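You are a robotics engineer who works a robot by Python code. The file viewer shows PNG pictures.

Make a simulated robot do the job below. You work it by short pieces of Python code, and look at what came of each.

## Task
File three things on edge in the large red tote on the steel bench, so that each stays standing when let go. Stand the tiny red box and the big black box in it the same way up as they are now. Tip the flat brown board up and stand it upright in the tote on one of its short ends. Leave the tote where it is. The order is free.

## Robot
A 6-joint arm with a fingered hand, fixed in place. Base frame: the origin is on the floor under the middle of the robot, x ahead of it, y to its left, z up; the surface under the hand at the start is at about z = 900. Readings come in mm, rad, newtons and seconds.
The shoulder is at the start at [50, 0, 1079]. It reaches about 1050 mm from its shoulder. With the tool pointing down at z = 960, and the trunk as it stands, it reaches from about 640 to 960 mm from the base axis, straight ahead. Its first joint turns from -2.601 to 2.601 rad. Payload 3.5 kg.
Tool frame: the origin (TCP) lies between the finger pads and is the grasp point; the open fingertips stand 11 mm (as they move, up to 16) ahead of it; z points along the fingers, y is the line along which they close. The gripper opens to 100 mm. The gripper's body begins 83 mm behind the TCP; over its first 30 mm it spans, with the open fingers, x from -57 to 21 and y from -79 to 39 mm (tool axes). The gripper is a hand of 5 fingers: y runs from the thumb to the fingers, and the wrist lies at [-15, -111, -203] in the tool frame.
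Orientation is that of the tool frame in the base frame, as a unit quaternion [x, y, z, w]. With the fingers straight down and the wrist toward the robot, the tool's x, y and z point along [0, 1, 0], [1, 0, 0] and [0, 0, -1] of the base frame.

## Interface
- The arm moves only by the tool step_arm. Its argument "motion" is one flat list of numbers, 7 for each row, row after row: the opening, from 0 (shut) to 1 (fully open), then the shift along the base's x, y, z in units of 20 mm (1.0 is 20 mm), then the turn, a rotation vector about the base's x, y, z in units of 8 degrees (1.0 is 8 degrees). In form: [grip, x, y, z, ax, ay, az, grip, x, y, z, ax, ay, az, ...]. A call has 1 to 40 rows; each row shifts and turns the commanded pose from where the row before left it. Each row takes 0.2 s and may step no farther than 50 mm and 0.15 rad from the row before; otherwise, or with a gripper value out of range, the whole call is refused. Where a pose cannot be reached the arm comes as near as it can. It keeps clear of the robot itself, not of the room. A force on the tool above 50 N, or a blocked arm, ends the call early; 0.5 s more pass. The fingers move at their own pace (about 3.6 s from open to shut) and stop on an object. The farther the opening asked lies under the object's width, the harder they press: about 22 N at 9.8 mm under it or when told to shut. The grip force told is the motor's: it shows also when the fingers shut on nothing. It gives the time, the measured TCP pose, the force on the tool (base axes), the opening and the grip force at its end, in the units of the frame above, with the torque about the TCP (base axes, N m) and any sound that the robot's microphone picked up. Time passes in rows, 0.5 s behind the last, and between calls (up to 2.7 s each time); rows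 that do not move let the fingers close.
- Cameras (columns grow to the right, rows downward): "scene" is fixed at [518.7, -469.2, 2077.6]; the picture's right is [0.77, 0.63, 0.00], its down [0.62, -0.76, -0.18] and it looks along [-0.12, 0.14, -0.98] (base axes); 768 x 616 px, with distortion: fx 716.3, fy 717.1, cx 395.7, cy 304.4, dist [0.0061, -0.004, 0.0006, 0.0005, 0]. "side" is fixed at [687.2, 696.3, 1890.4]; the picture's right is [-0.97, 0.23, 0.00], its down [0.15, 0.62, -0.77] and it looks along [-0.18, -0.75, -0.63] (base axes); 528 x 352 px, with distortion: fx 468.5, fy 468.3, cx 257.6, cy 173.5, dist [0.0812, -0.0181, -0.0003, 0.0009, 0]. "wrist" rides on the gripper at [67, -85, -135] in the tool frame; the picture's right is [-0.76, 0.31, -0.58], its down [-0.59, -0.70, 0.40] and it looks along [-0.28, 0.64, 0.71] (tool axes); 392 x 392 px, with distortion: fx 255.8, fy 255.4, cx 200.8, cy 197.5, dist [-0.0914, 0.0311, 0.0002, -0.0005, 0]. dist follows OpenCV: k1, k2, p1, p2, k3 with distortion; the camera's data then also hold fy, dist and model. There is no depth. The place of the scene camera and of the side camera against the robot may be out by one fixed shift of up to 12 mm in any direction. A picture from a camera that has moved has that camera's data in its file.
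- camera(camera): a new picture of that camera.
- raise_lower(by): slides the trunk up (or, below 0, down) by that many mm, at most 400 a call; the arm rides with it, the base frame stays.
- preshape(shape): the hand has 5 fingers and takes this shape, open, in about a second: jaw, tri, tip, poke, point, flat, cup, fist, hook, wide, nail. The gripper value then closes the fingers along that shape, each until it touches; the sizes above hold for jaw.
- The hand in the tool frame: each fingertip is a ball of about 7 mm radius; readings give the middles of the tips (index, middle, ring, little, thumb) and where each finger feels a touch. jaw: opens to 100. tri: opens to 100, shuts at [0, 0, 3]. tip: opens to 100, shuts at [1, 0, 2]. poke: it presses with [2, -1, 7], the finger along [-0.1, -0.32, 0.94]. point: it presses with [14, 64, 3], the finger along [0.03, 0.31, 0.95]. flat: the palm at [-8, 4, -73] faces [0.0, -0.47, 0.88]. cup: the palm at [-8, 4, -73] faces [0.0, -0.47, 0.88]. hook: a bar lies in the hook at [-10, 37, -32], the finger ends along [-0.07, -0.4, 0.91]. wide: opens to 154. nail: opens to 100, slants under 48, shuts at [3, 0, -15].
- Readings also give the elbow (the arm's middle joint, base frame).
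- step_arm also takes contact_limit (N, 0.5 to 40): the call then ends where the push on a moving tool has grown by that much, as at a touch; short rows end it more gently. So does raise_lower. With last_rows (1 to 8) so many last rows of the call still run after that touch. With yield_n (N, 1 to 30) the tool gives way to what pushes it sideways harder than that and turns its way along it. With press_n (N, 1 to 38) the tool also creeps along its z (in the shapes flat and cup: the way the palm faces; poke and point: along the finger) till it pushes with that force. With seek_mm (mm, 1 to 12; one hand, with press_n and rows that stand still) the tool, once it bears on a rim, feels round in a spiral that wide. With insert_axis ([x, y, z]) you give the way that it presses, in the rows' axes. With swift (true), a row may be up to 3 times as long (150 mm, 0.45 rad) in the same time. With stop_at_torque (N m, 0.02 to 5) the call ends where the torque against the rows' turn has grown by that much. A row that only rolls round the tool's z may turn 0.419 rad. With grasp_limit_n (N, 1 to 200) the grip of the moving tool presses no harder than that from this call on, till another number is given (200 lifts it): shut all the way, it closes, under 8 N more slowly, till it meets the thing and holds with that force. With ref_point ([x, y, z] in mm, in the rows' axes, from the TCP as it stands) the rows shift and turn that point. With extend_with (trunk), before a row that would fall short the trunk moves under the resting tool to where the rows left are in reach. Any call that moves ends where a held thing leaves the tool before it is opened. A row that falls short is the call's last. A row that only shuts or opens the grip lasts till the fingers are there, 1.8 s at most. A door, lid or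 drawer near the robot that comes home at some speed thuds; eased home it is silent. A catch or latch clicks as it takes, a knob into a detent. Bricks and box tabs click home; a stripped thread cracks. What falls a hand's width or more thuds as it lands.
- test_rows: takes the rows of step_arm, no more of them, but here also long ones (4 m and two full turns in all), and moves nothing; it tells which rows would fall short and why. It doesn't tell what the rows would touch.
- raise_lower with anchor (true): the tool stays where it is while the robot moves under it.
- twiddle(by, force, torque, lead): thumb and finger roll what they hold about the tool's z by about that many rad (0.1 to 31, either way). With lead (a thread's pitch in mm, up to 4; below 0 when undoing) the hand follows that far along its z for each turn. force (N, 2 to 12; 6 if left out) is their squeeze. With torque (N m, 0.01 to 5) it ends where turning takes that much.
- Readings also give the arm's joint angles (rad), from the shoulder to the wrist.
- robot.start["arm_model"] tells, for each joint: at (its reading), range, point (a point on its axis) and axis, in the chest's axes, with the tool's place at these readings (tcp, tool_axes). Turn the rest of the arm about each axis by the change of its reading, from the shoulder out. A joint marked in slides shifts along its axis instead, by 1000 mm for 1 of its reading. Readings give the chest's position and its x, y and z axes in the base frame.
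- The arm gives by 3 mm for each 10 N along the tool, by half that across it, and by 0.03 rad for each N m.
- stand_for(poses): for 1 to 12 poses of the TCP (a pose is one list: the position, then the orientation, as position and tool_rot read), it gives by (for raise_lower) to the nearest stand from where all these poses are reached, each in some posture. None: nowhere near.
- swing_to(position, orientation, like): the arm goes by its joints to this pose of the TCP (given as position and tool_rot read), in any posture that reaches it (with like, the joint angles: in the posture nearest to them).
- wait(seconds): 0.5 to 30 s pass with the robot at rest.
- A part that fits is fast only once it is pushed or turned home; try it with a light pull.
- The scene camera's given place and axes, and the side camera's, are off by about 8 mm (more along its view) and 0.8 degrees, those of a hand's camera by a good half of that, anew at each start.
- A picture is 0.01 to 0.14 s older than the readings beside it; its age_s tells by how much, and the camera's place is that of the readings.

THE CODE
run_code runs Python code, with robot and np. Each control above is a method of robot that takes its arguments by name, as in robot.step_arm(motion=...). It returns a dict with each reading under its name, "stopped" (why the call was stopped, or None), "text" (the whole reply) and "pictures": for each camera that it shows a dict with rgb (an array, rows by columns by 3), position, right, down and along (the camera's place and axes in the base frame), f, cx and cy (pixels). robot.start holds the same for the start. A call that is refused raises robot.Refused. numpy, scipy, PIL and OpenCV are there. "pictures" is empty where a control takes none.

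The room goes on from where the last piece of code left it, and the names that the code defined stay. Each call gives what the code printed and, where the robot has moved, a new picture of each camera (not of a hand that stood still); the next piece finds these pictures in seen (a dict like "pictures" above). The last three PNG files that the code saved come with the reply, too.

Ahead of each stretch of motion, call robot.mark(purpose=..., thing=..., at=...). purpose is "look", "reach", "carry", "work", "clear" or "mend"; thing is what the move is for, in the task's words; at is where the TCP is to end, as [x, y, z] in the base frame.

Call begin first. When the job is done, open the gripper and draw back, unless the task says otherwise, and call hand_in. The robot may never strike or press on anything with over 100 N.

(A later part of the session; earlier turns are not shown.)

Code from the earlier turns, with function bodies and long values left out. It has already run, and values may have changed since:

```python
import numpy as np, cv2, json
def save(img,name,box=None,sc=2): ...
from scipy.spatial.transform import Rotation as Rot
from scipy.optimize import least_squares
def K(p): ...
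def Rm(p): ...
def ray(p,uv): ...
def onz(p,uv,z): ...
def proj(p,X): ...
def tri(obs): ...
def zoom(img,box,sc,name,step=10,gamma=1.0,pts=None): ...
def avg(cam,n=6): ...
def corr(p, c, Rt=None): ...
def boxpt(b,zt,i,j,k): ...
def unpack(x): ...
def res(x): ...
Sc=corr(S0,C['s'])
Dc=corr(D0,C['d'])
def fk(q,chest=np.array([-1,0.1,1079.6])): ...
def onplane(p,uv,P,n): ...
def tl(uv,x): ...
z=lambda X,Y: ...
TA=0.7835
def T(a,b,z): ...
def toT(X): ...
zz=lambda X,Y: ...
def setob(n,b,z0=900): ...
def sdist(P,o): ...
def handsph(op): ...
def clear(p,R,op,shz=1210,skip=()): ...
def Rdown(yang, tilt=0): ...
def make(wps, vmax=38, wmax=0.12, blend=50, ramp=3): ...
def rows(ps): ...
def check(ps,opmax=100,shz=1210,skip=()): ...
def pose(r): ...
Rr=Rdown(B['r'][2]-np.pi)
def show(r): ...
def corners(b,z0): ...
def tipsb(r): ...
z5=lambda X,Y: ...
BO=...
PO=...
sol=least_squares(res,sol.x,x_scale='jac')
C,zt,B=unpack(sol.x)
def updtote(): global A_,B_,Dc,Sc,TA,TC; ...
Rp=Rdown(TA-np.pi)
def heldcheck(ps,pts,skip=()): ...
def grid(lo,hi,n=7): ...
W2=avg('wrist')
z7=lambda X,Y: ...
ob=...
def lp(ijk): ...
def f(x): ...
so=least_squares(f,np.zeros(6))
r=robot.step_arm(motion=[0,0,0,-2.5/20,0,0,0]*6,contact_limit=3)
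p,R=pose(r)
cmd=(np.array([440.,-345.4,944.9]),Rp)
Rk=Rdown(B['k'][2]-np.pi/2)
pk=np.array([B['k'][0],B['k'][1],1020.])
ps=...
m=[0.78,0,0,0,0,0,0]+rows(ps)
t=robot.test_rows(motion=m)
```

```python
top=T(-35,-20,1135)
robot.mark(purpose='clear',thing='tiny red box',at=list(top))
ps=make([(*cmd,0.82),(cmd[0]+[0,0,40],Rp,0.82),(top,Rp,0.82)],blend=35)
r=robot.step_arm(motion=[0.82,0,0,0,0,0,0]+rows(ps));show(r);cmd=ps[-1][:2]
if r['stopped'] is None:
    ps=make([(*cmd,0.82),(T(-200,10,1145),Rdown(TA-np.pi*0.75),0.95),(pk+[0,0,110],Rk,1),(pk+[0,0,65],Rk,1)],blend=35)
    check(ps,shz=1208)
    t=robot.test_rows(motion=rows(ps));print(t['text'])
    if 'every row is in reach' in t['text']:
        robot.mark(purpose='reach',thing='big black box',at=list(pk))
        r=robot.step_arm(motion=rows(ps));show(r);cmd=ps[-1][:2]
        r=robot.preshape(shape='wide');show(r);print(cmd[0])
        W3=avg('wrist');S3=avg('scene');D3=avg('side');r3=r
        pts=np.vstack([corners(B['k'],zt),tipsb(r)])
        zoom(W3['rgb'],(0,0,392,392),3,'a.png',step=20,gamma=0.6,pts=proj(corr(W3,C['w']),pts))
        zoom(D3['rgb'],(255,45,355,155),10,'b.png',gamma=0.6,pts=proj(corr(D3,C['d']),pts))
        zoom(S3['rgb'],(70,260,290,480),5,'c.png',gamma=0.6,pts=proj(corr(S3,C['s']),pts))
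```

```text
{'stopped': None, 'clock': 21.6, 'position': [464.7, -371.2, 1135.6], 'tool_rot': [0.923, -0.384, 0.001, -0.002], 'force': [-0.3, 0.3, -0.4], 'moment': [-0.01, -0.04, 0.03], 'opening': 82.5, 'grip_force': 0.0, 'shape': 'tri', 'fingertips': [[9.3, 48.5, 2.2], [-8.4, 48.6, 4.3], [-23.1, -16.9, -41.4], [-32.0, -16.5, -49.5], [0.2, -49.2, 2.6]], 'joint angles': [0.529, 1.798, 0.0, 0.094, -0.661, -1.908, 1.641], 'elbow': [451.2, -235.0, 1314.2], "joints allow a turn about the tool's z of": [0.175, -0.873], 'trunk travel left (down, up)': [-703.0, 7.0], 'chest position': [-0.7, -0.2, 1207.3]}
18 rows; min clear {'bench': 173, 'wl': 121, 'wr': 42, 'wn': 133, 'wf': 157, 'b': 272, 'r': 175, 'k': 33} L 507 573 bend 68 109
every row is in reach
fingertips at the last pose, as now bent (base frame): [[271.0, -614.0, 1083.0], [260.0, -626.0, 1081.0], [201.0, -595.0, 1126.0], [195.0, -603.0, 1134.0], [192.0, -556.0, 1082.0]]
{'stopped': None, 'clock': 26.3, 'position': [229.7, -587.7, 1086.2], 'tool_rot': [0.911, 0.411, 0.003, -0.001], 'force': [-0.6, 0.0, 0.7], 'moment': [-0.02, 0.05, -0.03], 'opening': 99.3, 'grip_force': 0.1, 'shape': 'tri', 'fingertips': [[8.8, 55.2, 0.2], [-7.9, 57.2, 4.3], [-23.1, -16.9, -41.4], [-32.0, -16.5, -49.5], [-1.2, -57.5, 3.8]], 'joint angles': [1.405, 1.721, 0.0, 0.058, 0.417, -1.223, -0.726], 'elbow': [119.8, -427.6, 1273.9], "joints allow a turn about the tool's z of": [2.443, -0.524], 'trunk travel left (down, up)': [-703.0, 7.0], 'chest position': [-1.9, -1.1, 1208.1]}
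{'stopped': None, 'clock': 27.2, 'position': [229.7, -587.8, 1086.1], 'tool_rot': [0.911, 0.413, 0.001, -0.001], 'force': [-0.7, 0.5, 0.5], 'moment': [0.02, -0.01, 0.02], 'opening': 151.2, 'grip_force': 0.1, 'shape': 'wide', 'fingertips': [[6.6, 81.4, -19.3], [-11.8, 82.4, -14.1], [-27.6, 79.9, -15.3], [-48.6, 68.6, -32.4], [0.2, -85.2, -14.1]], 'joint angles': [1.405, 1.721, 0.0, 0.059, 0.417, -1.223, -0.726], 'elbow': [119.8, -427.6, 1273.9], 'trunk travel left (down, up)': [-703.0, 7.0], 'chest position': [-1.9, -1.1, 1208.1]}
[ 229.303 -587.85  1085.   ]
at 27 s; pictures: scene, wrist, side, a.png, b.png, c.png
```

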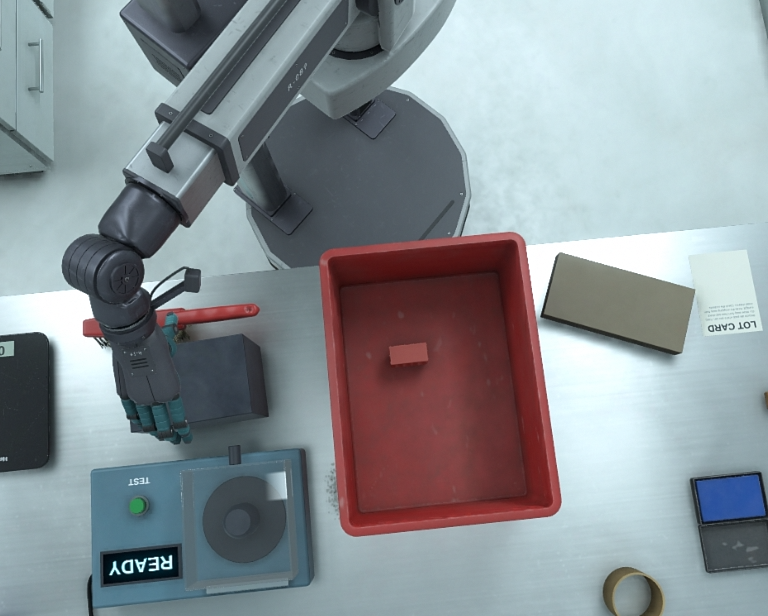

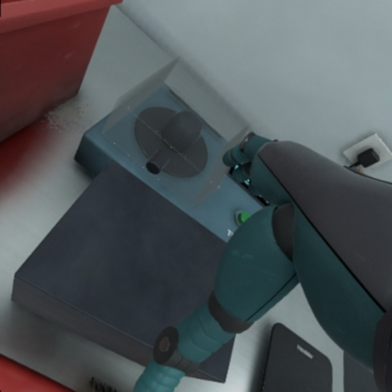

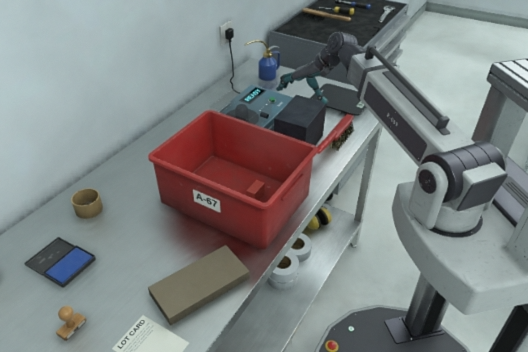

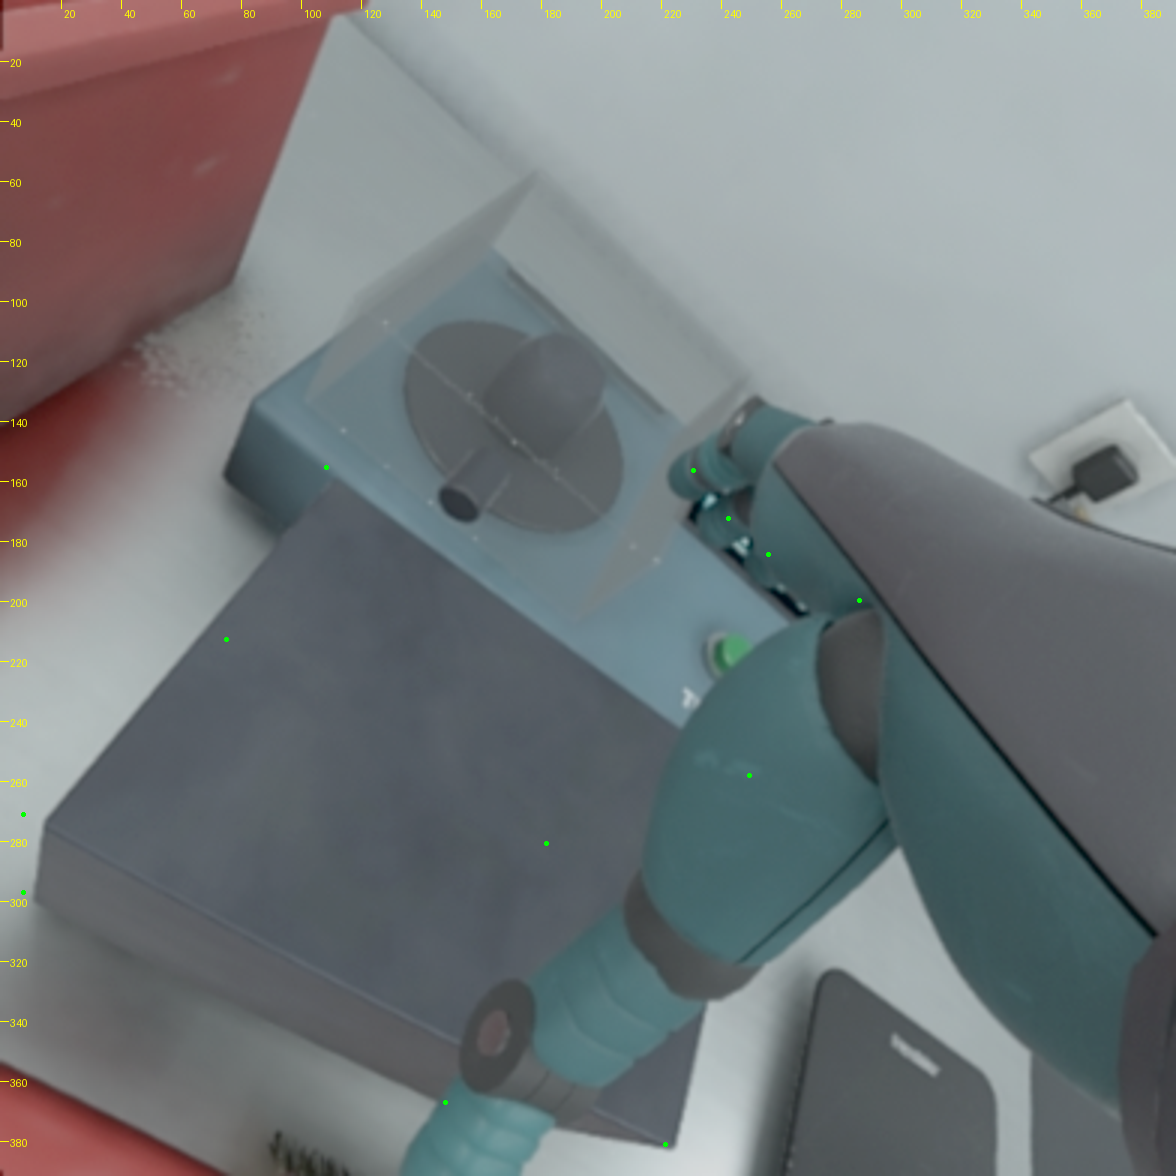

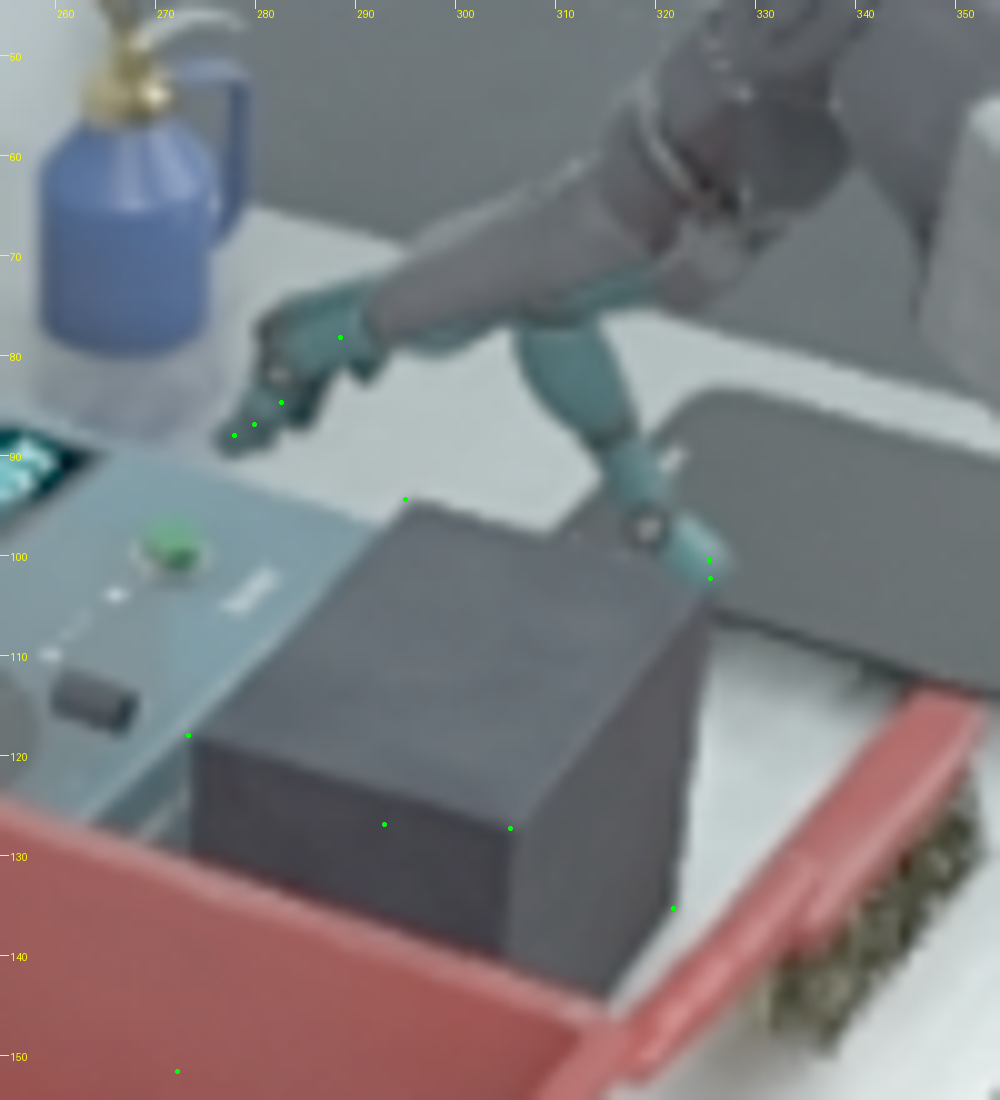

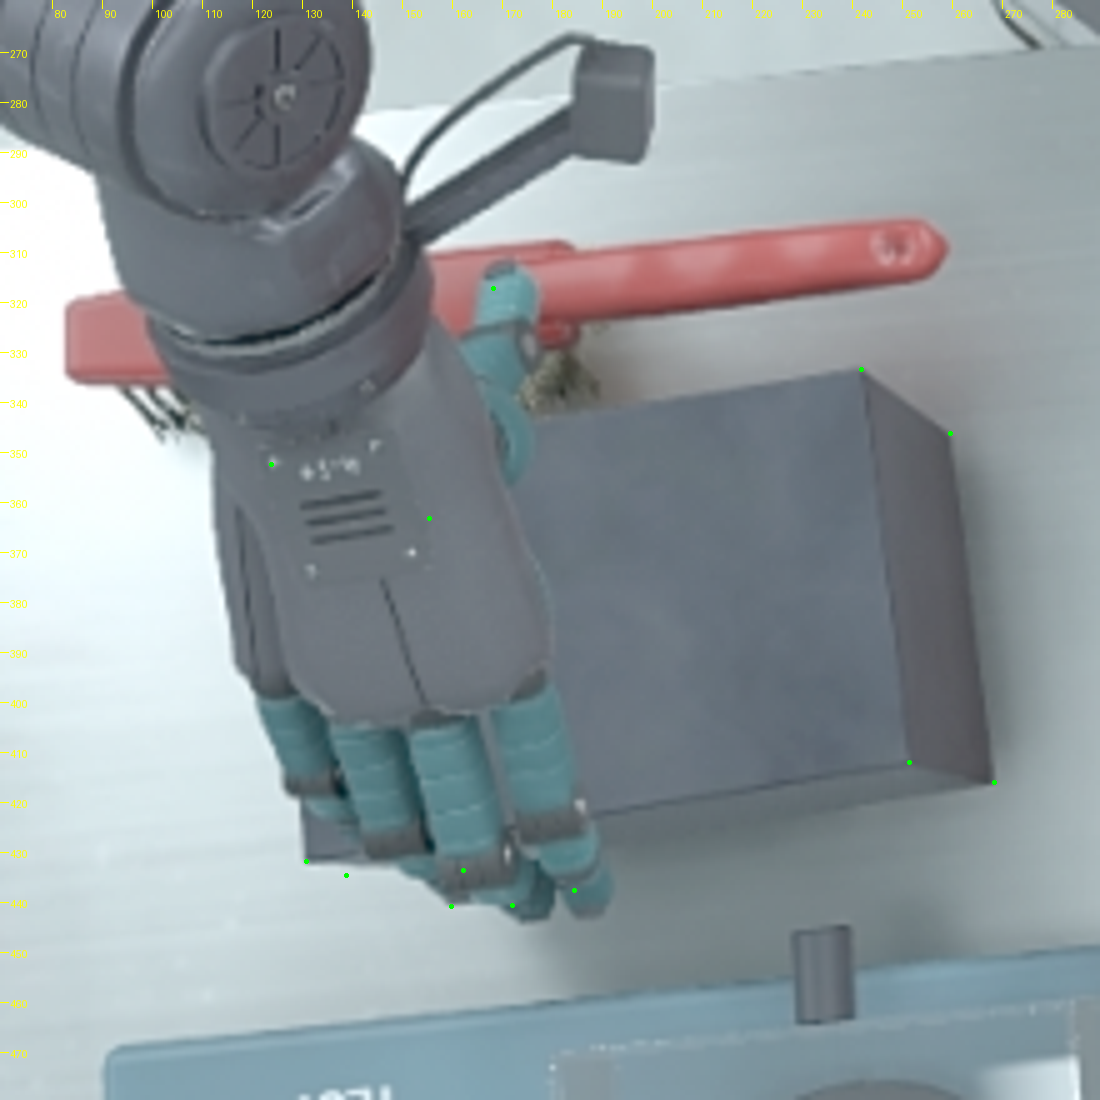

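```python
z3=lambda X,Y:(X/3-.5,Y/3-.5); z10=lambda X,Y:(255+X/10-.5,45+Y/10-.5); zs=lambda X,Y:(70+X/5-.5,260+Y/5-.5)
BO+=[('w',W3,'k',1,-1,1,z3(334,479)),('w',W3,'k',1,1,1,z3(44,824)),('w',W3,'k',1,1,0,z3(33,901)),('w',W3,'k',-1,1,1,z3(675,1149)),
('d',D3,'k',-1,-1,1,z10(408,498)),('d',D3,'k',-1,1,0,z10(677,910))]
t3=tipsb(r3)
PO+=[('w',W3,t3[0],z3(692,476),1.2),('d',D3,t3[0],z10(236,438),0.8),('d',D3,t3[4],z10(709,563),0.8),('s',S3,t3[0],zs(587,891),1),('s',S3,t3[4],zs(506,292),1)]
sol=least_squares(res,sol.x,x_scale='jac'); C,zt,B=unpack(sol.x)
sd=np.sqrt(np.diag(np.linalg.inv(sol.jac.T@sol.jac)))
print(C,zt,B,sep='\n');print(unpack(sd));print(np.round(sol.fun,1));updtote()
p,R=pose(r3)
for n,o in [('thIP',[(corr(W3,C['w']),z3(493,1032)),(corr(D3,C['d']),z10(649,527)),(corr(S3,C['s']),zs(528,347))]),('idxPIP',[(corr(W3,C['w']),z3(738,420)),(corr(D3,C['d']),z10(280,374)),(corr(S3,C['s']),zs(581,808))])]:
    Xp,e=tri(o);print(n,R.T@(Xp-p),e)
print('brush',tri([(Sc,(258,309)),(Dc,(316,153))]),tri([(Sc,(83,328)),(Dc,(349,114))]))
```

```text
{'s': array([-0.01 ,  0.004,  0.001,  4.402, -0.396, -2.393]), 'd': array([ 0.005, -0.004,  0.002, -0.776,  3.961,  1.448]), 'w': array([-0.006,  0.   , -0.008,  7.077, -1.23 , -6.605])}
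901.1477387154916
{'b': array([653.397, -56.782,   0.405, 228.54 , 108.805,  28.915]), 'r': array([ 769.56 , -276.646,    1.382,   58.753,   29.011,   43.774]), 'k': array([ 226.598, -589.853,    0.849,  173.748,  115.303,  138.297])}
({'s': array([0.003, 0.003, 0.001, 3.356, 3.073, 1.439]), 'd': array([0.003, 0.003, 0.002, 3.664, 3.954, 2.508]), 'w': array([0.002, 0.002, 0.002, 0.569, 0.602, 0.896])}, np.float64(0.9422718714713018), {'b': array([0.63 , 0.666, 0.003, 0.655, 0.621, 1.094]), 'r': array([0.453, 0.445, 0.005, 0.382, 0.334, 0.665]), 'k': array([0.407, 0.607, 0.003, 0.712, 0.573, 1.175])})
[-0.6  0.2  0.2  0.3  0.4  0.2  0.2  0.2  0.3 -0.1 -0.2 -0.3 -0.2 -0.1
 -0.2  0.7  0.3 -0.6 -0.5 -0.7  0.2  0.2  0.1  1.1 -0.1  0.1 -0.1  0.2
 -0.2  0.2  0.   0.2  0.8 -0.3 -0.4 -0.5 -0.  -0.3 -0.2 -0.1 -0.   0.2
 -0.2  0.  -0.3 -0.3  0.2  0.7  0.2 -0.   0.2  0.6 -0.1  0.3  0.9 -0.1
 -0.1 -0.7  0.  -0.   0.1 -0.4  0.2  0.1  0.3 -0.2 -0.7 -0.1 -0.2  0.6
 -0.8 -0.1 -0.  -0.3  0.2 -0.7 -0.2  0.6  0.5  0.   0.4  0.6 -0.  -0.4
 -0.2 -0.5  0.1 -0.1 -0.7  0.3  0.2 -0.  -0.1 -0.3  0.5 -0.8 -1.2  0.1
  0.  -0.2  0.7 -0.3  0.3  0.4  0.6 -0.4 -1.   0.9  0.7 -1.  -0.2 -0.3
  0.1  0.2 -0.2 -0.4  0.9  1.9 -0.3  1.5  0.3  1.7  0.1  0.6  0.4  1.1
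 -0.3 -0.2  0.1  0.1  1.2 -0.6 -0.  -0.5  0.   0.   0.3 -0.4  0.3 -0.4
  0.2 -0.7 -0.5  0.1 -0.4  0.1 -0.1 -0.4 -0.2 -0.2 -0.3  0.3 -0.1  0.4
 -0.3 -0.1 -1.1  0.4  0.1  0.6 -0.  -0.3  0.5 -0.5  0.2 -0.1  0.5  0.2
 -0.9  0.1 -1.4  2.4 -0.4 -2.2  0.2]
[ 502.488 -360.08     0.   ] 0.7856688685690831 269.60890390270185 367.4415348100225 [ 537.19  -585.855  907.778] [ 389.523 -383.294  905.366] [ 734.139 -397.046 1082.094]
thIP [  8.133 -66.448 -26.528] [1.4085363076711768, 0.36985602695173686, 0.44146579667874697]
idxPIP [ 16.674  61.625 -53.019] [0.40910602715061056, 0.3698841267396925, 0.7829280143561596]
brush (array([ 214.433, -442.27 ,  964.26 ]), [0.1915028312829696, 0.09380462800137258]) (array([  19.967, -640.731,  962.033]), [0.3351926168408186, 0.14618440659649312])
at 27 s; pictures: none, as the robot has not moved
```

```python
setob('k',B['k'],zt);setob('b',B['b'],zt)
pk=np.array([B['k'][0],B['k'][1],1019.5])-4.5*Rk[:,1]+2*Rk[:,0]
robot.mark(purpose='reach',thing='big black box',at=list(pk))
ps=make([(*cmd,1),(pk+[0,0,35],Rk,0.97),(pk,Rk,0.95)],vmax=22,blend=15)
r=robot.step_arm(motion=rows(ps));show(r);cmd=ps[-1][:2]
Wk=r['pictures'].get('wrist')
if r['stopped'] is None and abs(r['force'][2])<4:
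    r=robot.step_arm(motion=[0,0,0,0,0,0,0],grasp_limit_n=200);show(r)
W4=avg('wrist');S4=avg('scene');D4=avg('side');r4=r
pts=np.vstack([corners(B['k'],zt),tipsb(r)])
zoom(W4['rgb'],(0,0,392,392),3,'a.png',step=20,gamma=0.6,pts=proj(corr(W4,C['w']),pts))
zoom(D4['rgb'],(255,55,355,155),10,'b.png',gamma=0.6,pts=proj(corr(D4,C['d']),pts))
```

```text
{'stopped': None, 'clock': 28.9, 'position': [225.2, -585.9, 1018.8], 'tool_rot': [0.911, 0.412, 0.002, -0.001], 'force': [-0.7, -0.8, 0.9], 'moment': [0.02, 0.06, -0.01], 'opening': 146.3, 'grip_force': 0.0, 'shape': 'wide', 'fingertips': [[6.5, 79.2, -17.5], [-10.8, 80.8, -13.0], [-28.6, 81.3, -16.2], [-46.9, 73.5, -37.9], [-1.4, -81.6, -11.7]], 'touch': [None, None, None, None, [-2.9, -54.6, -20.4]], 'joint angles': [1.414, 1.599, 0.0, 0.051, 0.442, -1.117, -0.789], 'elbow': [117.7, -425.6, 1219.7], "joints allow a turn about the tool's z of": [2.618, -1.571], 'trunk travel left (down, up)': [-703.0, 7.0], 'chest position': [-2.0, -1.0, 1208.1]}
{'stopped': None, 'clock': 30.4, 'position': [225.4, -586.0, 1019.1], 'tool_rot': [0.911, 0.412, 0.002, 0.0], 'force': [0.4, -0.5, 4.2], 'mean force': [0.13, -0.5, 1.84], 'moment': [-0.03, -0.01, 0.07], 'opening': 136.1, 'grip_force': 5.5, 'shape': 'wide', 'fingertips': [[6.8, 71.6, -10.1], [-10.9, 70.2, -4.5], [-28.5, 71.5, -10.4], [-41.5, 62.1, -26.3], [-0.1, -81.0, -11.0]], 'touch': [[7.1, 61.8, -20.1], [-11.0, 62.2, -19.1], [-27.0, 61.8, -20.3], None, [-0.4, -55.1, -20.1]], 'joint angles': [1.414, 1.599, 0.0, 0.051, 0.443, -1.115, -0.791], 'elbow': [113.7, -428.7, 1223.4], "joints allow a turn about the tool's z of": [2.618, -1.571], 'trunk travel left (down, up)': [-703.0, 7.0], 'chest position': [-2.0, -0.8, 1208.1]}
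at 30 s; pictures: scene, wrist, side, a.png, b.png
```

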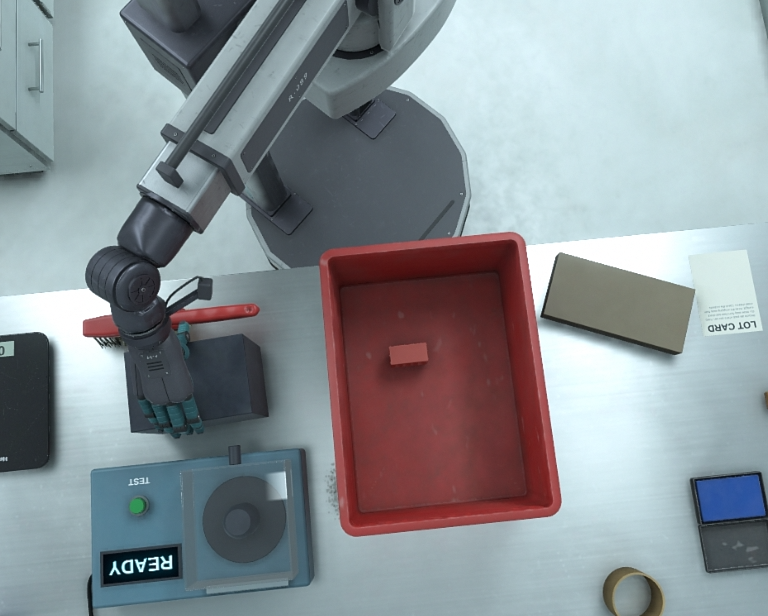

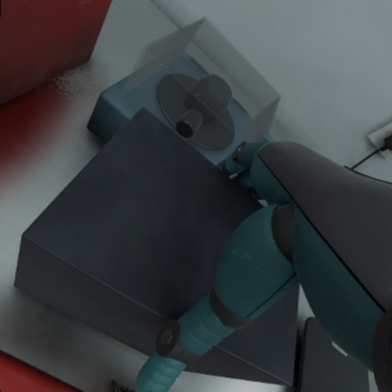

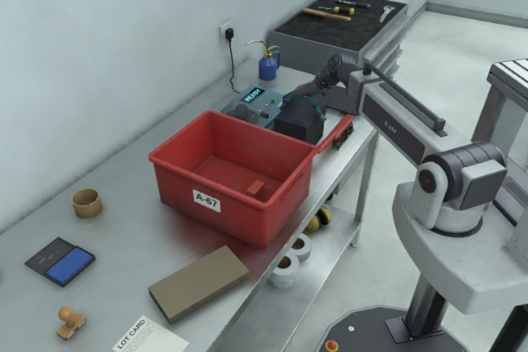

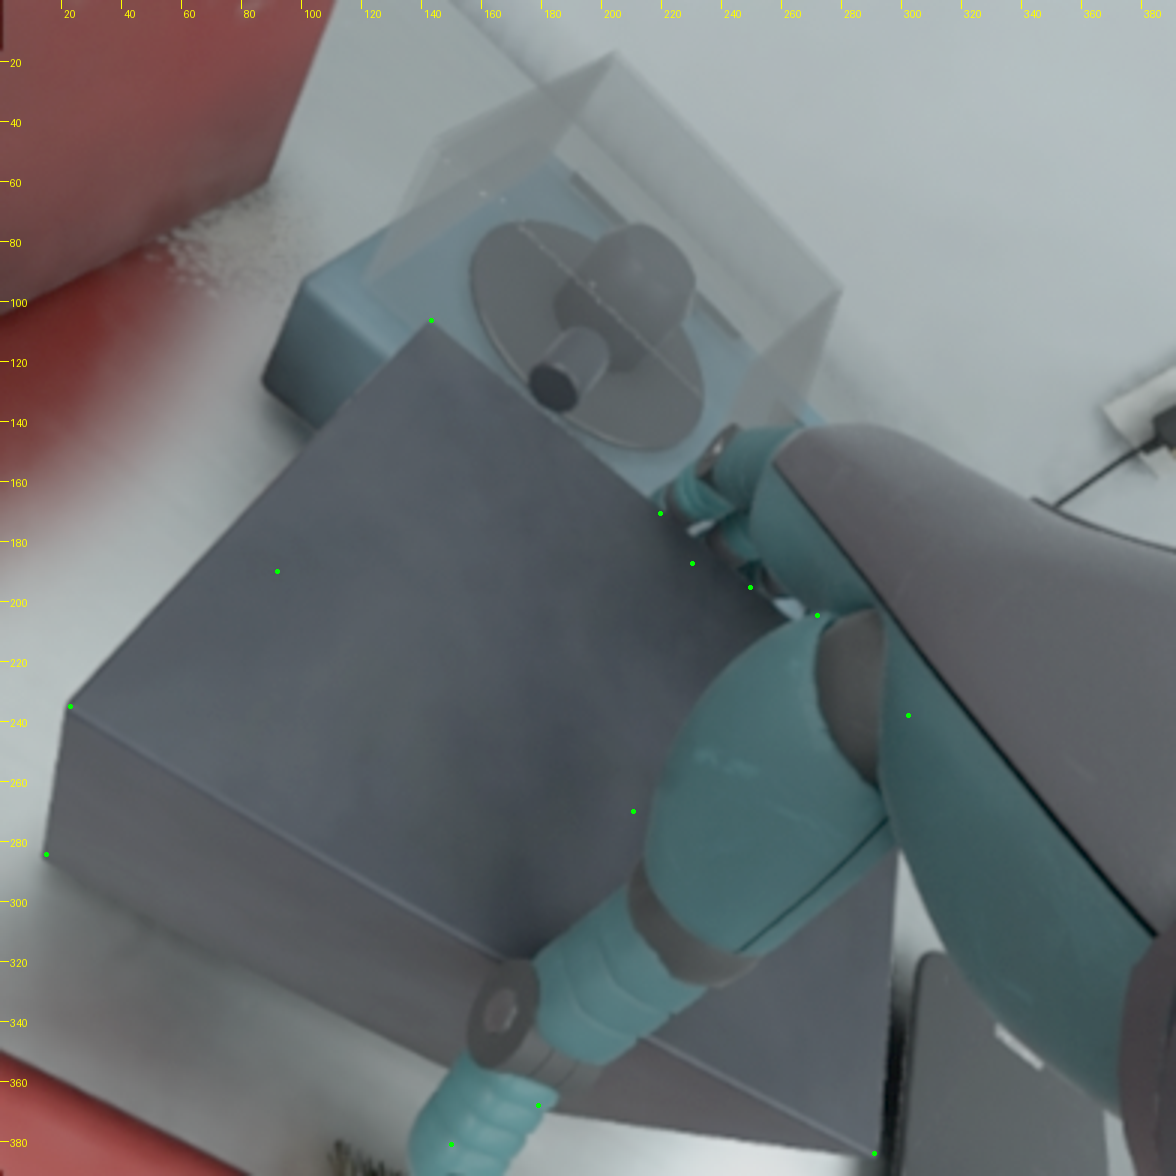

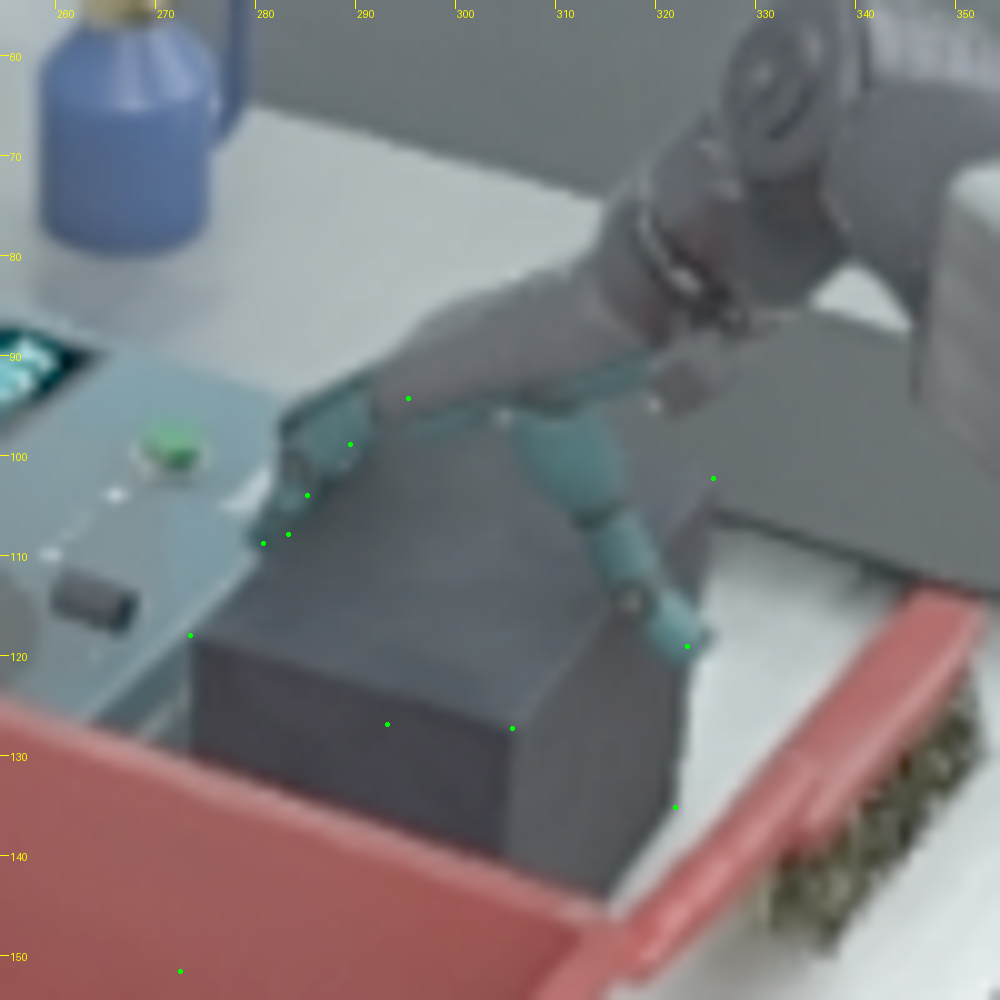

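```python
r=robot.camera(camera='side');print(r['text'])
```

```text
taken
at 30 s; pictures: none, as the robot has not moved
```

```python
r=robot.wait(seconds=0.5);print(r['text'])
```

```text
clock: 30.9
position: [225.6, -586.2, 1019.1]
tool_rot: [0.911, 0.412, 0.002, 0.0]
force: [1.4, -0.7, 3.6]
mean force: [0.61, -0.71, 3.23]
moment: [0.0, -0.04, 0.01]
opening: 136.1
grip_force: 5.5
shape: wide
fingertips: [[6.8, 71.6, -10.1], [-10.9, 70.2, -4.5], [-28.5, 71.5, -10.4], [-43.3, 61.0, -25.5], [-0.1, -81.0, -11.0]]
touch: [[6.6, 62.3, -19.5], [-11.3, 62.1, -18.9], [-28.9, 60.8, -20.6], -, [-2.0, -54.8, -19.8]]
joint angles: [1.414, 1.599, 0.0, 0.051, 0.443, -1.115, -0.791]
elbow: [113.7, -428.7, 1223.4]
trunk travel left (down, up): [-703.0, 7.0]
chest position: [-1.9, -0.9, 1208.1]
chest axes: [[1.0, 0.0, 0.0017], [0.0, 1.0, 0.0004], [-0.0017, -0.0004, 1.0]]
at 31 s; pictures: scene, wrist, side
```

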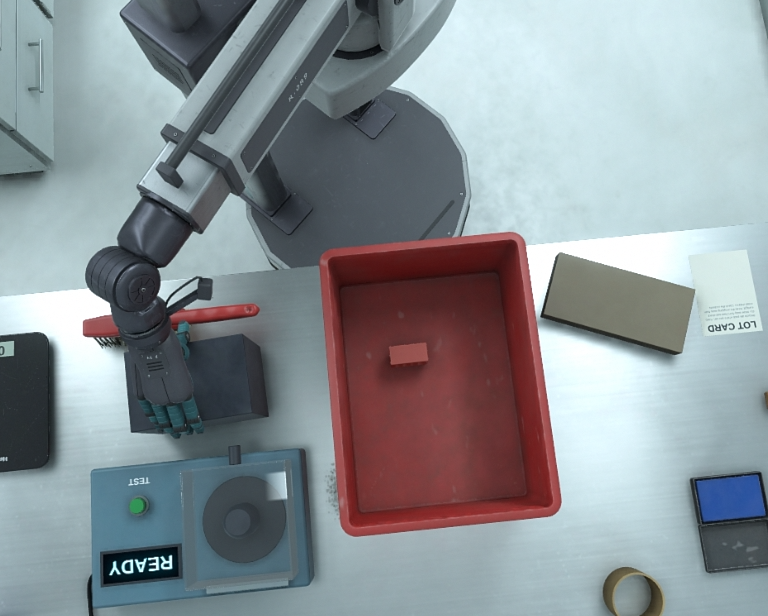

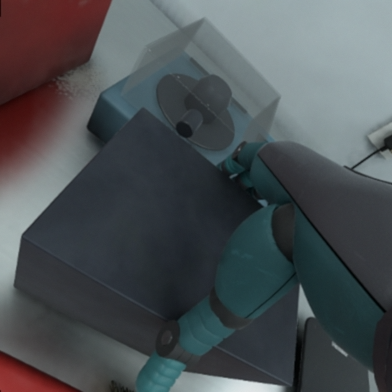

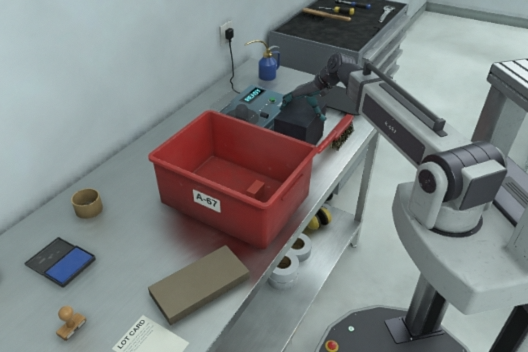

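```python
Rk2=Rk@Rot.from_euler('x',4,degrees=True).as_matrix()
pk2=cmd[0]-4*Rk[:,1]+[0,0,4.0]
robot.mark(purpose='mend',thing='big black box',at=list(pk2))
ps=[(*cmd,1),((cmd[0]+pk2)/2,Rk@Rot.from_euler('x',2,degrees=True).as_matrix(),0.96),(pk2,Rk2,0.96)]
r=robot.step_arm(motion=[0.96,0,0,0,0,0,0]+rows(ps)+[0,0,0,0,0,0,0]);show(r);cmd=ps[-1][:2]
W4=avg('wrist');S4=avg('scene');D4=avg('side');r4=r
pts=np.vstack([corners(B['k'],zt),tipsb(r)])
zoom(W4['rgb'],(0,0,392,392),3,'a.png',step=20,gamma=0.6,pts=proj(corr(W4,C['w']),pts))
zoom(D4['rgb'],(255,55,355,155),10,'b.png',gamma=0.6,pts=proj(corr(D4,C['d']),pts))
```

```text
{'stopped': None, 'clock': 34.2, 'position': [221.5, -584.7, 1023.3], 'tool_rot': [0.911, 0.412, -0.012, -0.032], 'force': [2.2, -1.4, 1.8], 'moment': [-0.06, -0.05, 0.0], 'opening': 133.1, 'grip_force': 7.8, 'shape': 'wide', 'fingertips': [[6.4, 72.8, -12.3], [-10.2, 71.6, -5.5], [-28.3, 74.9, -11.1], [-44.3, 63.8, -28.3], [0.0, -68.6, -1.8]], 'touch': [[7.5, 63.9, -20.6], [-11.2, 63.0, -20.5], [-28.1, 63.2, -21.2], None, [-1.1, -53.0, -12.8]], 'joint angles': [1.401, 1.618, 0.0, 0.059, 0.38, -1.18, -0.747], 'elbow': [124.6, -434.1, 1229.5], "joints allow a turn about the tool's z of": [2.618, -0.524], 'trunk travel left (down, up)': [-703.0, 7.0], 'chest position': [-1.7, -1.2, 1208.1]}
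at 34 s; pictures: scene, wrist, side, a.png, b.png
```

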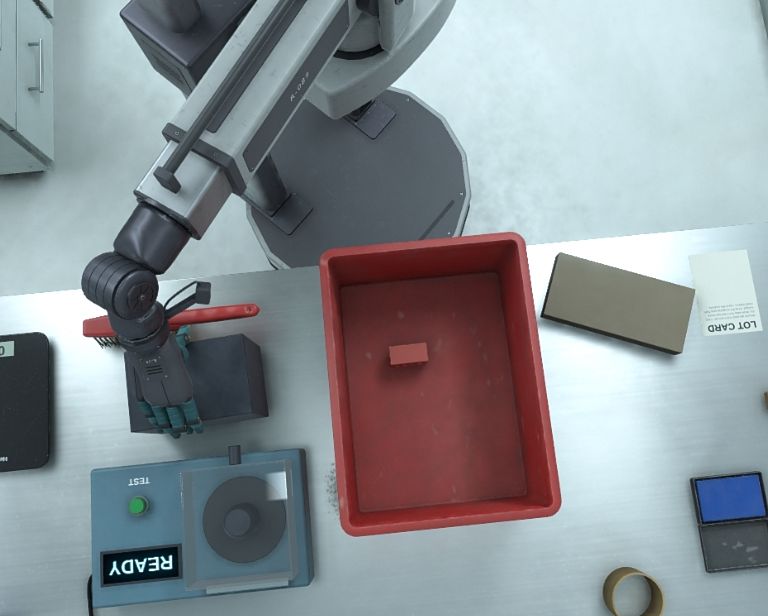

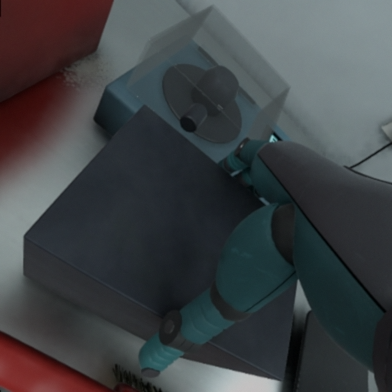

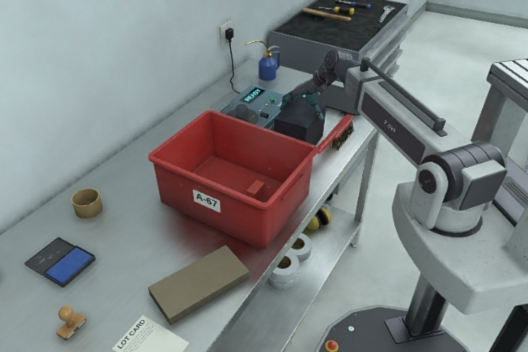

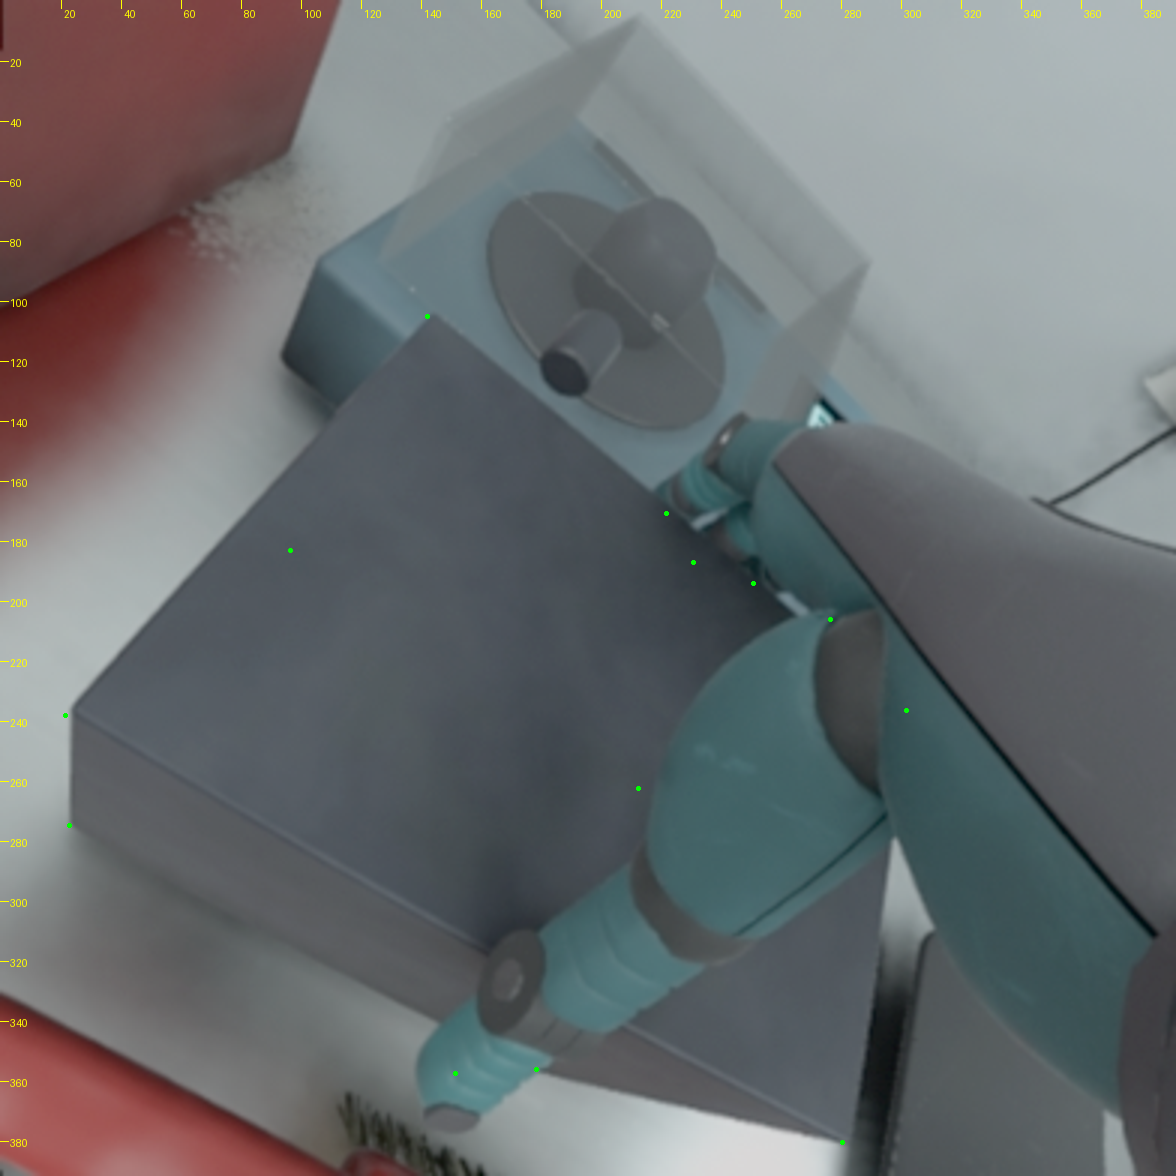

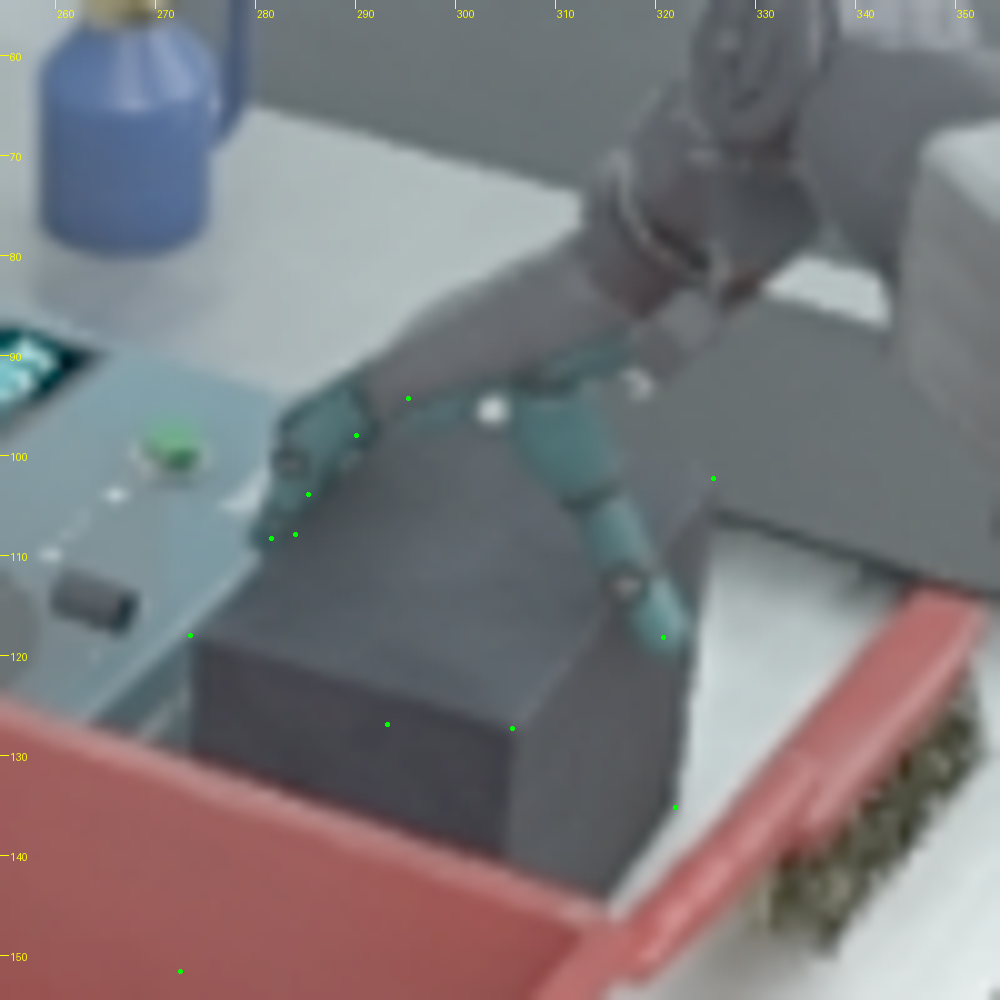

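```python
pkp=T(-20,70,1028)
robot.mark(purpose='carry',thing='big black box',at=list(pkp))
r=robot.step_arm(motion=[0,0,0,2/20,0,0,0]+[0,0,0,3/20,0,0,0]*2+[0,0,0,0,0,0,0]*2);print(r['text']);cmd=(cmd[0]+[0,0,8],cmd[1])
W5=avg('wrist');S5=avg('scene');D5=avg('side');r5=r
pts=np.vstack([corners(B['k'],zt),tipsb(r)])
zoom(W5['rgb'],(0,0,392,392),3,'a.png',step=20,gamma=0.6,pts=proj(corr(W5,C['w']),pts))
zoom(D5['rgb'],(255,55,355,155),10,'b.png',gamma=0.6,pts=proj(corr(D5,C['d']),pts))
```

```text
clock: 35.7
position: [222.0, -583.6, 1029.1]
tool_rot: [0.911, 0.412, -0.012, -0.032]
force: [1.8, -0.3, -4.8]
mean force: [0.04, 0.03, -5.27]
moment: [-0.13, -0.14, -0.01]
opening: 122.1
grip_force: 19.0
shape: wide
fingertips: [[6.3, 67.9, -8.2], [-11.3, 68.9, -2.1], [-28.3, 70.1, -7.9], [-43.5, 58.9, -23.7], [1.4, -60.1, 0.7]]
touch: [[7.2, 61.7, -14.0], [-10.5, 62.0, -6.3], -, -, [0.4, -54.6, -6.1]]
joint angles: [1.403, 1.63, 0.0, 0.059, 0.382, -1.19, -0.744]
elbow: [124.4, -434.1, 1231.2]
joints allow a turn about the tool's z of: [2.443, -0.524]
trunk travel left (down, up): [-703.0, 7.0]
chest position: [-1.7, -1.4, 1208.1]
chest axes: [[1.0, 0.0, 0.0015], [0.0, 1.0, 0.0009], [-0.0015, -0.0009, 1.0]]
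at 36 s; pictures: scene, wrist, side, a.png, b.png
```

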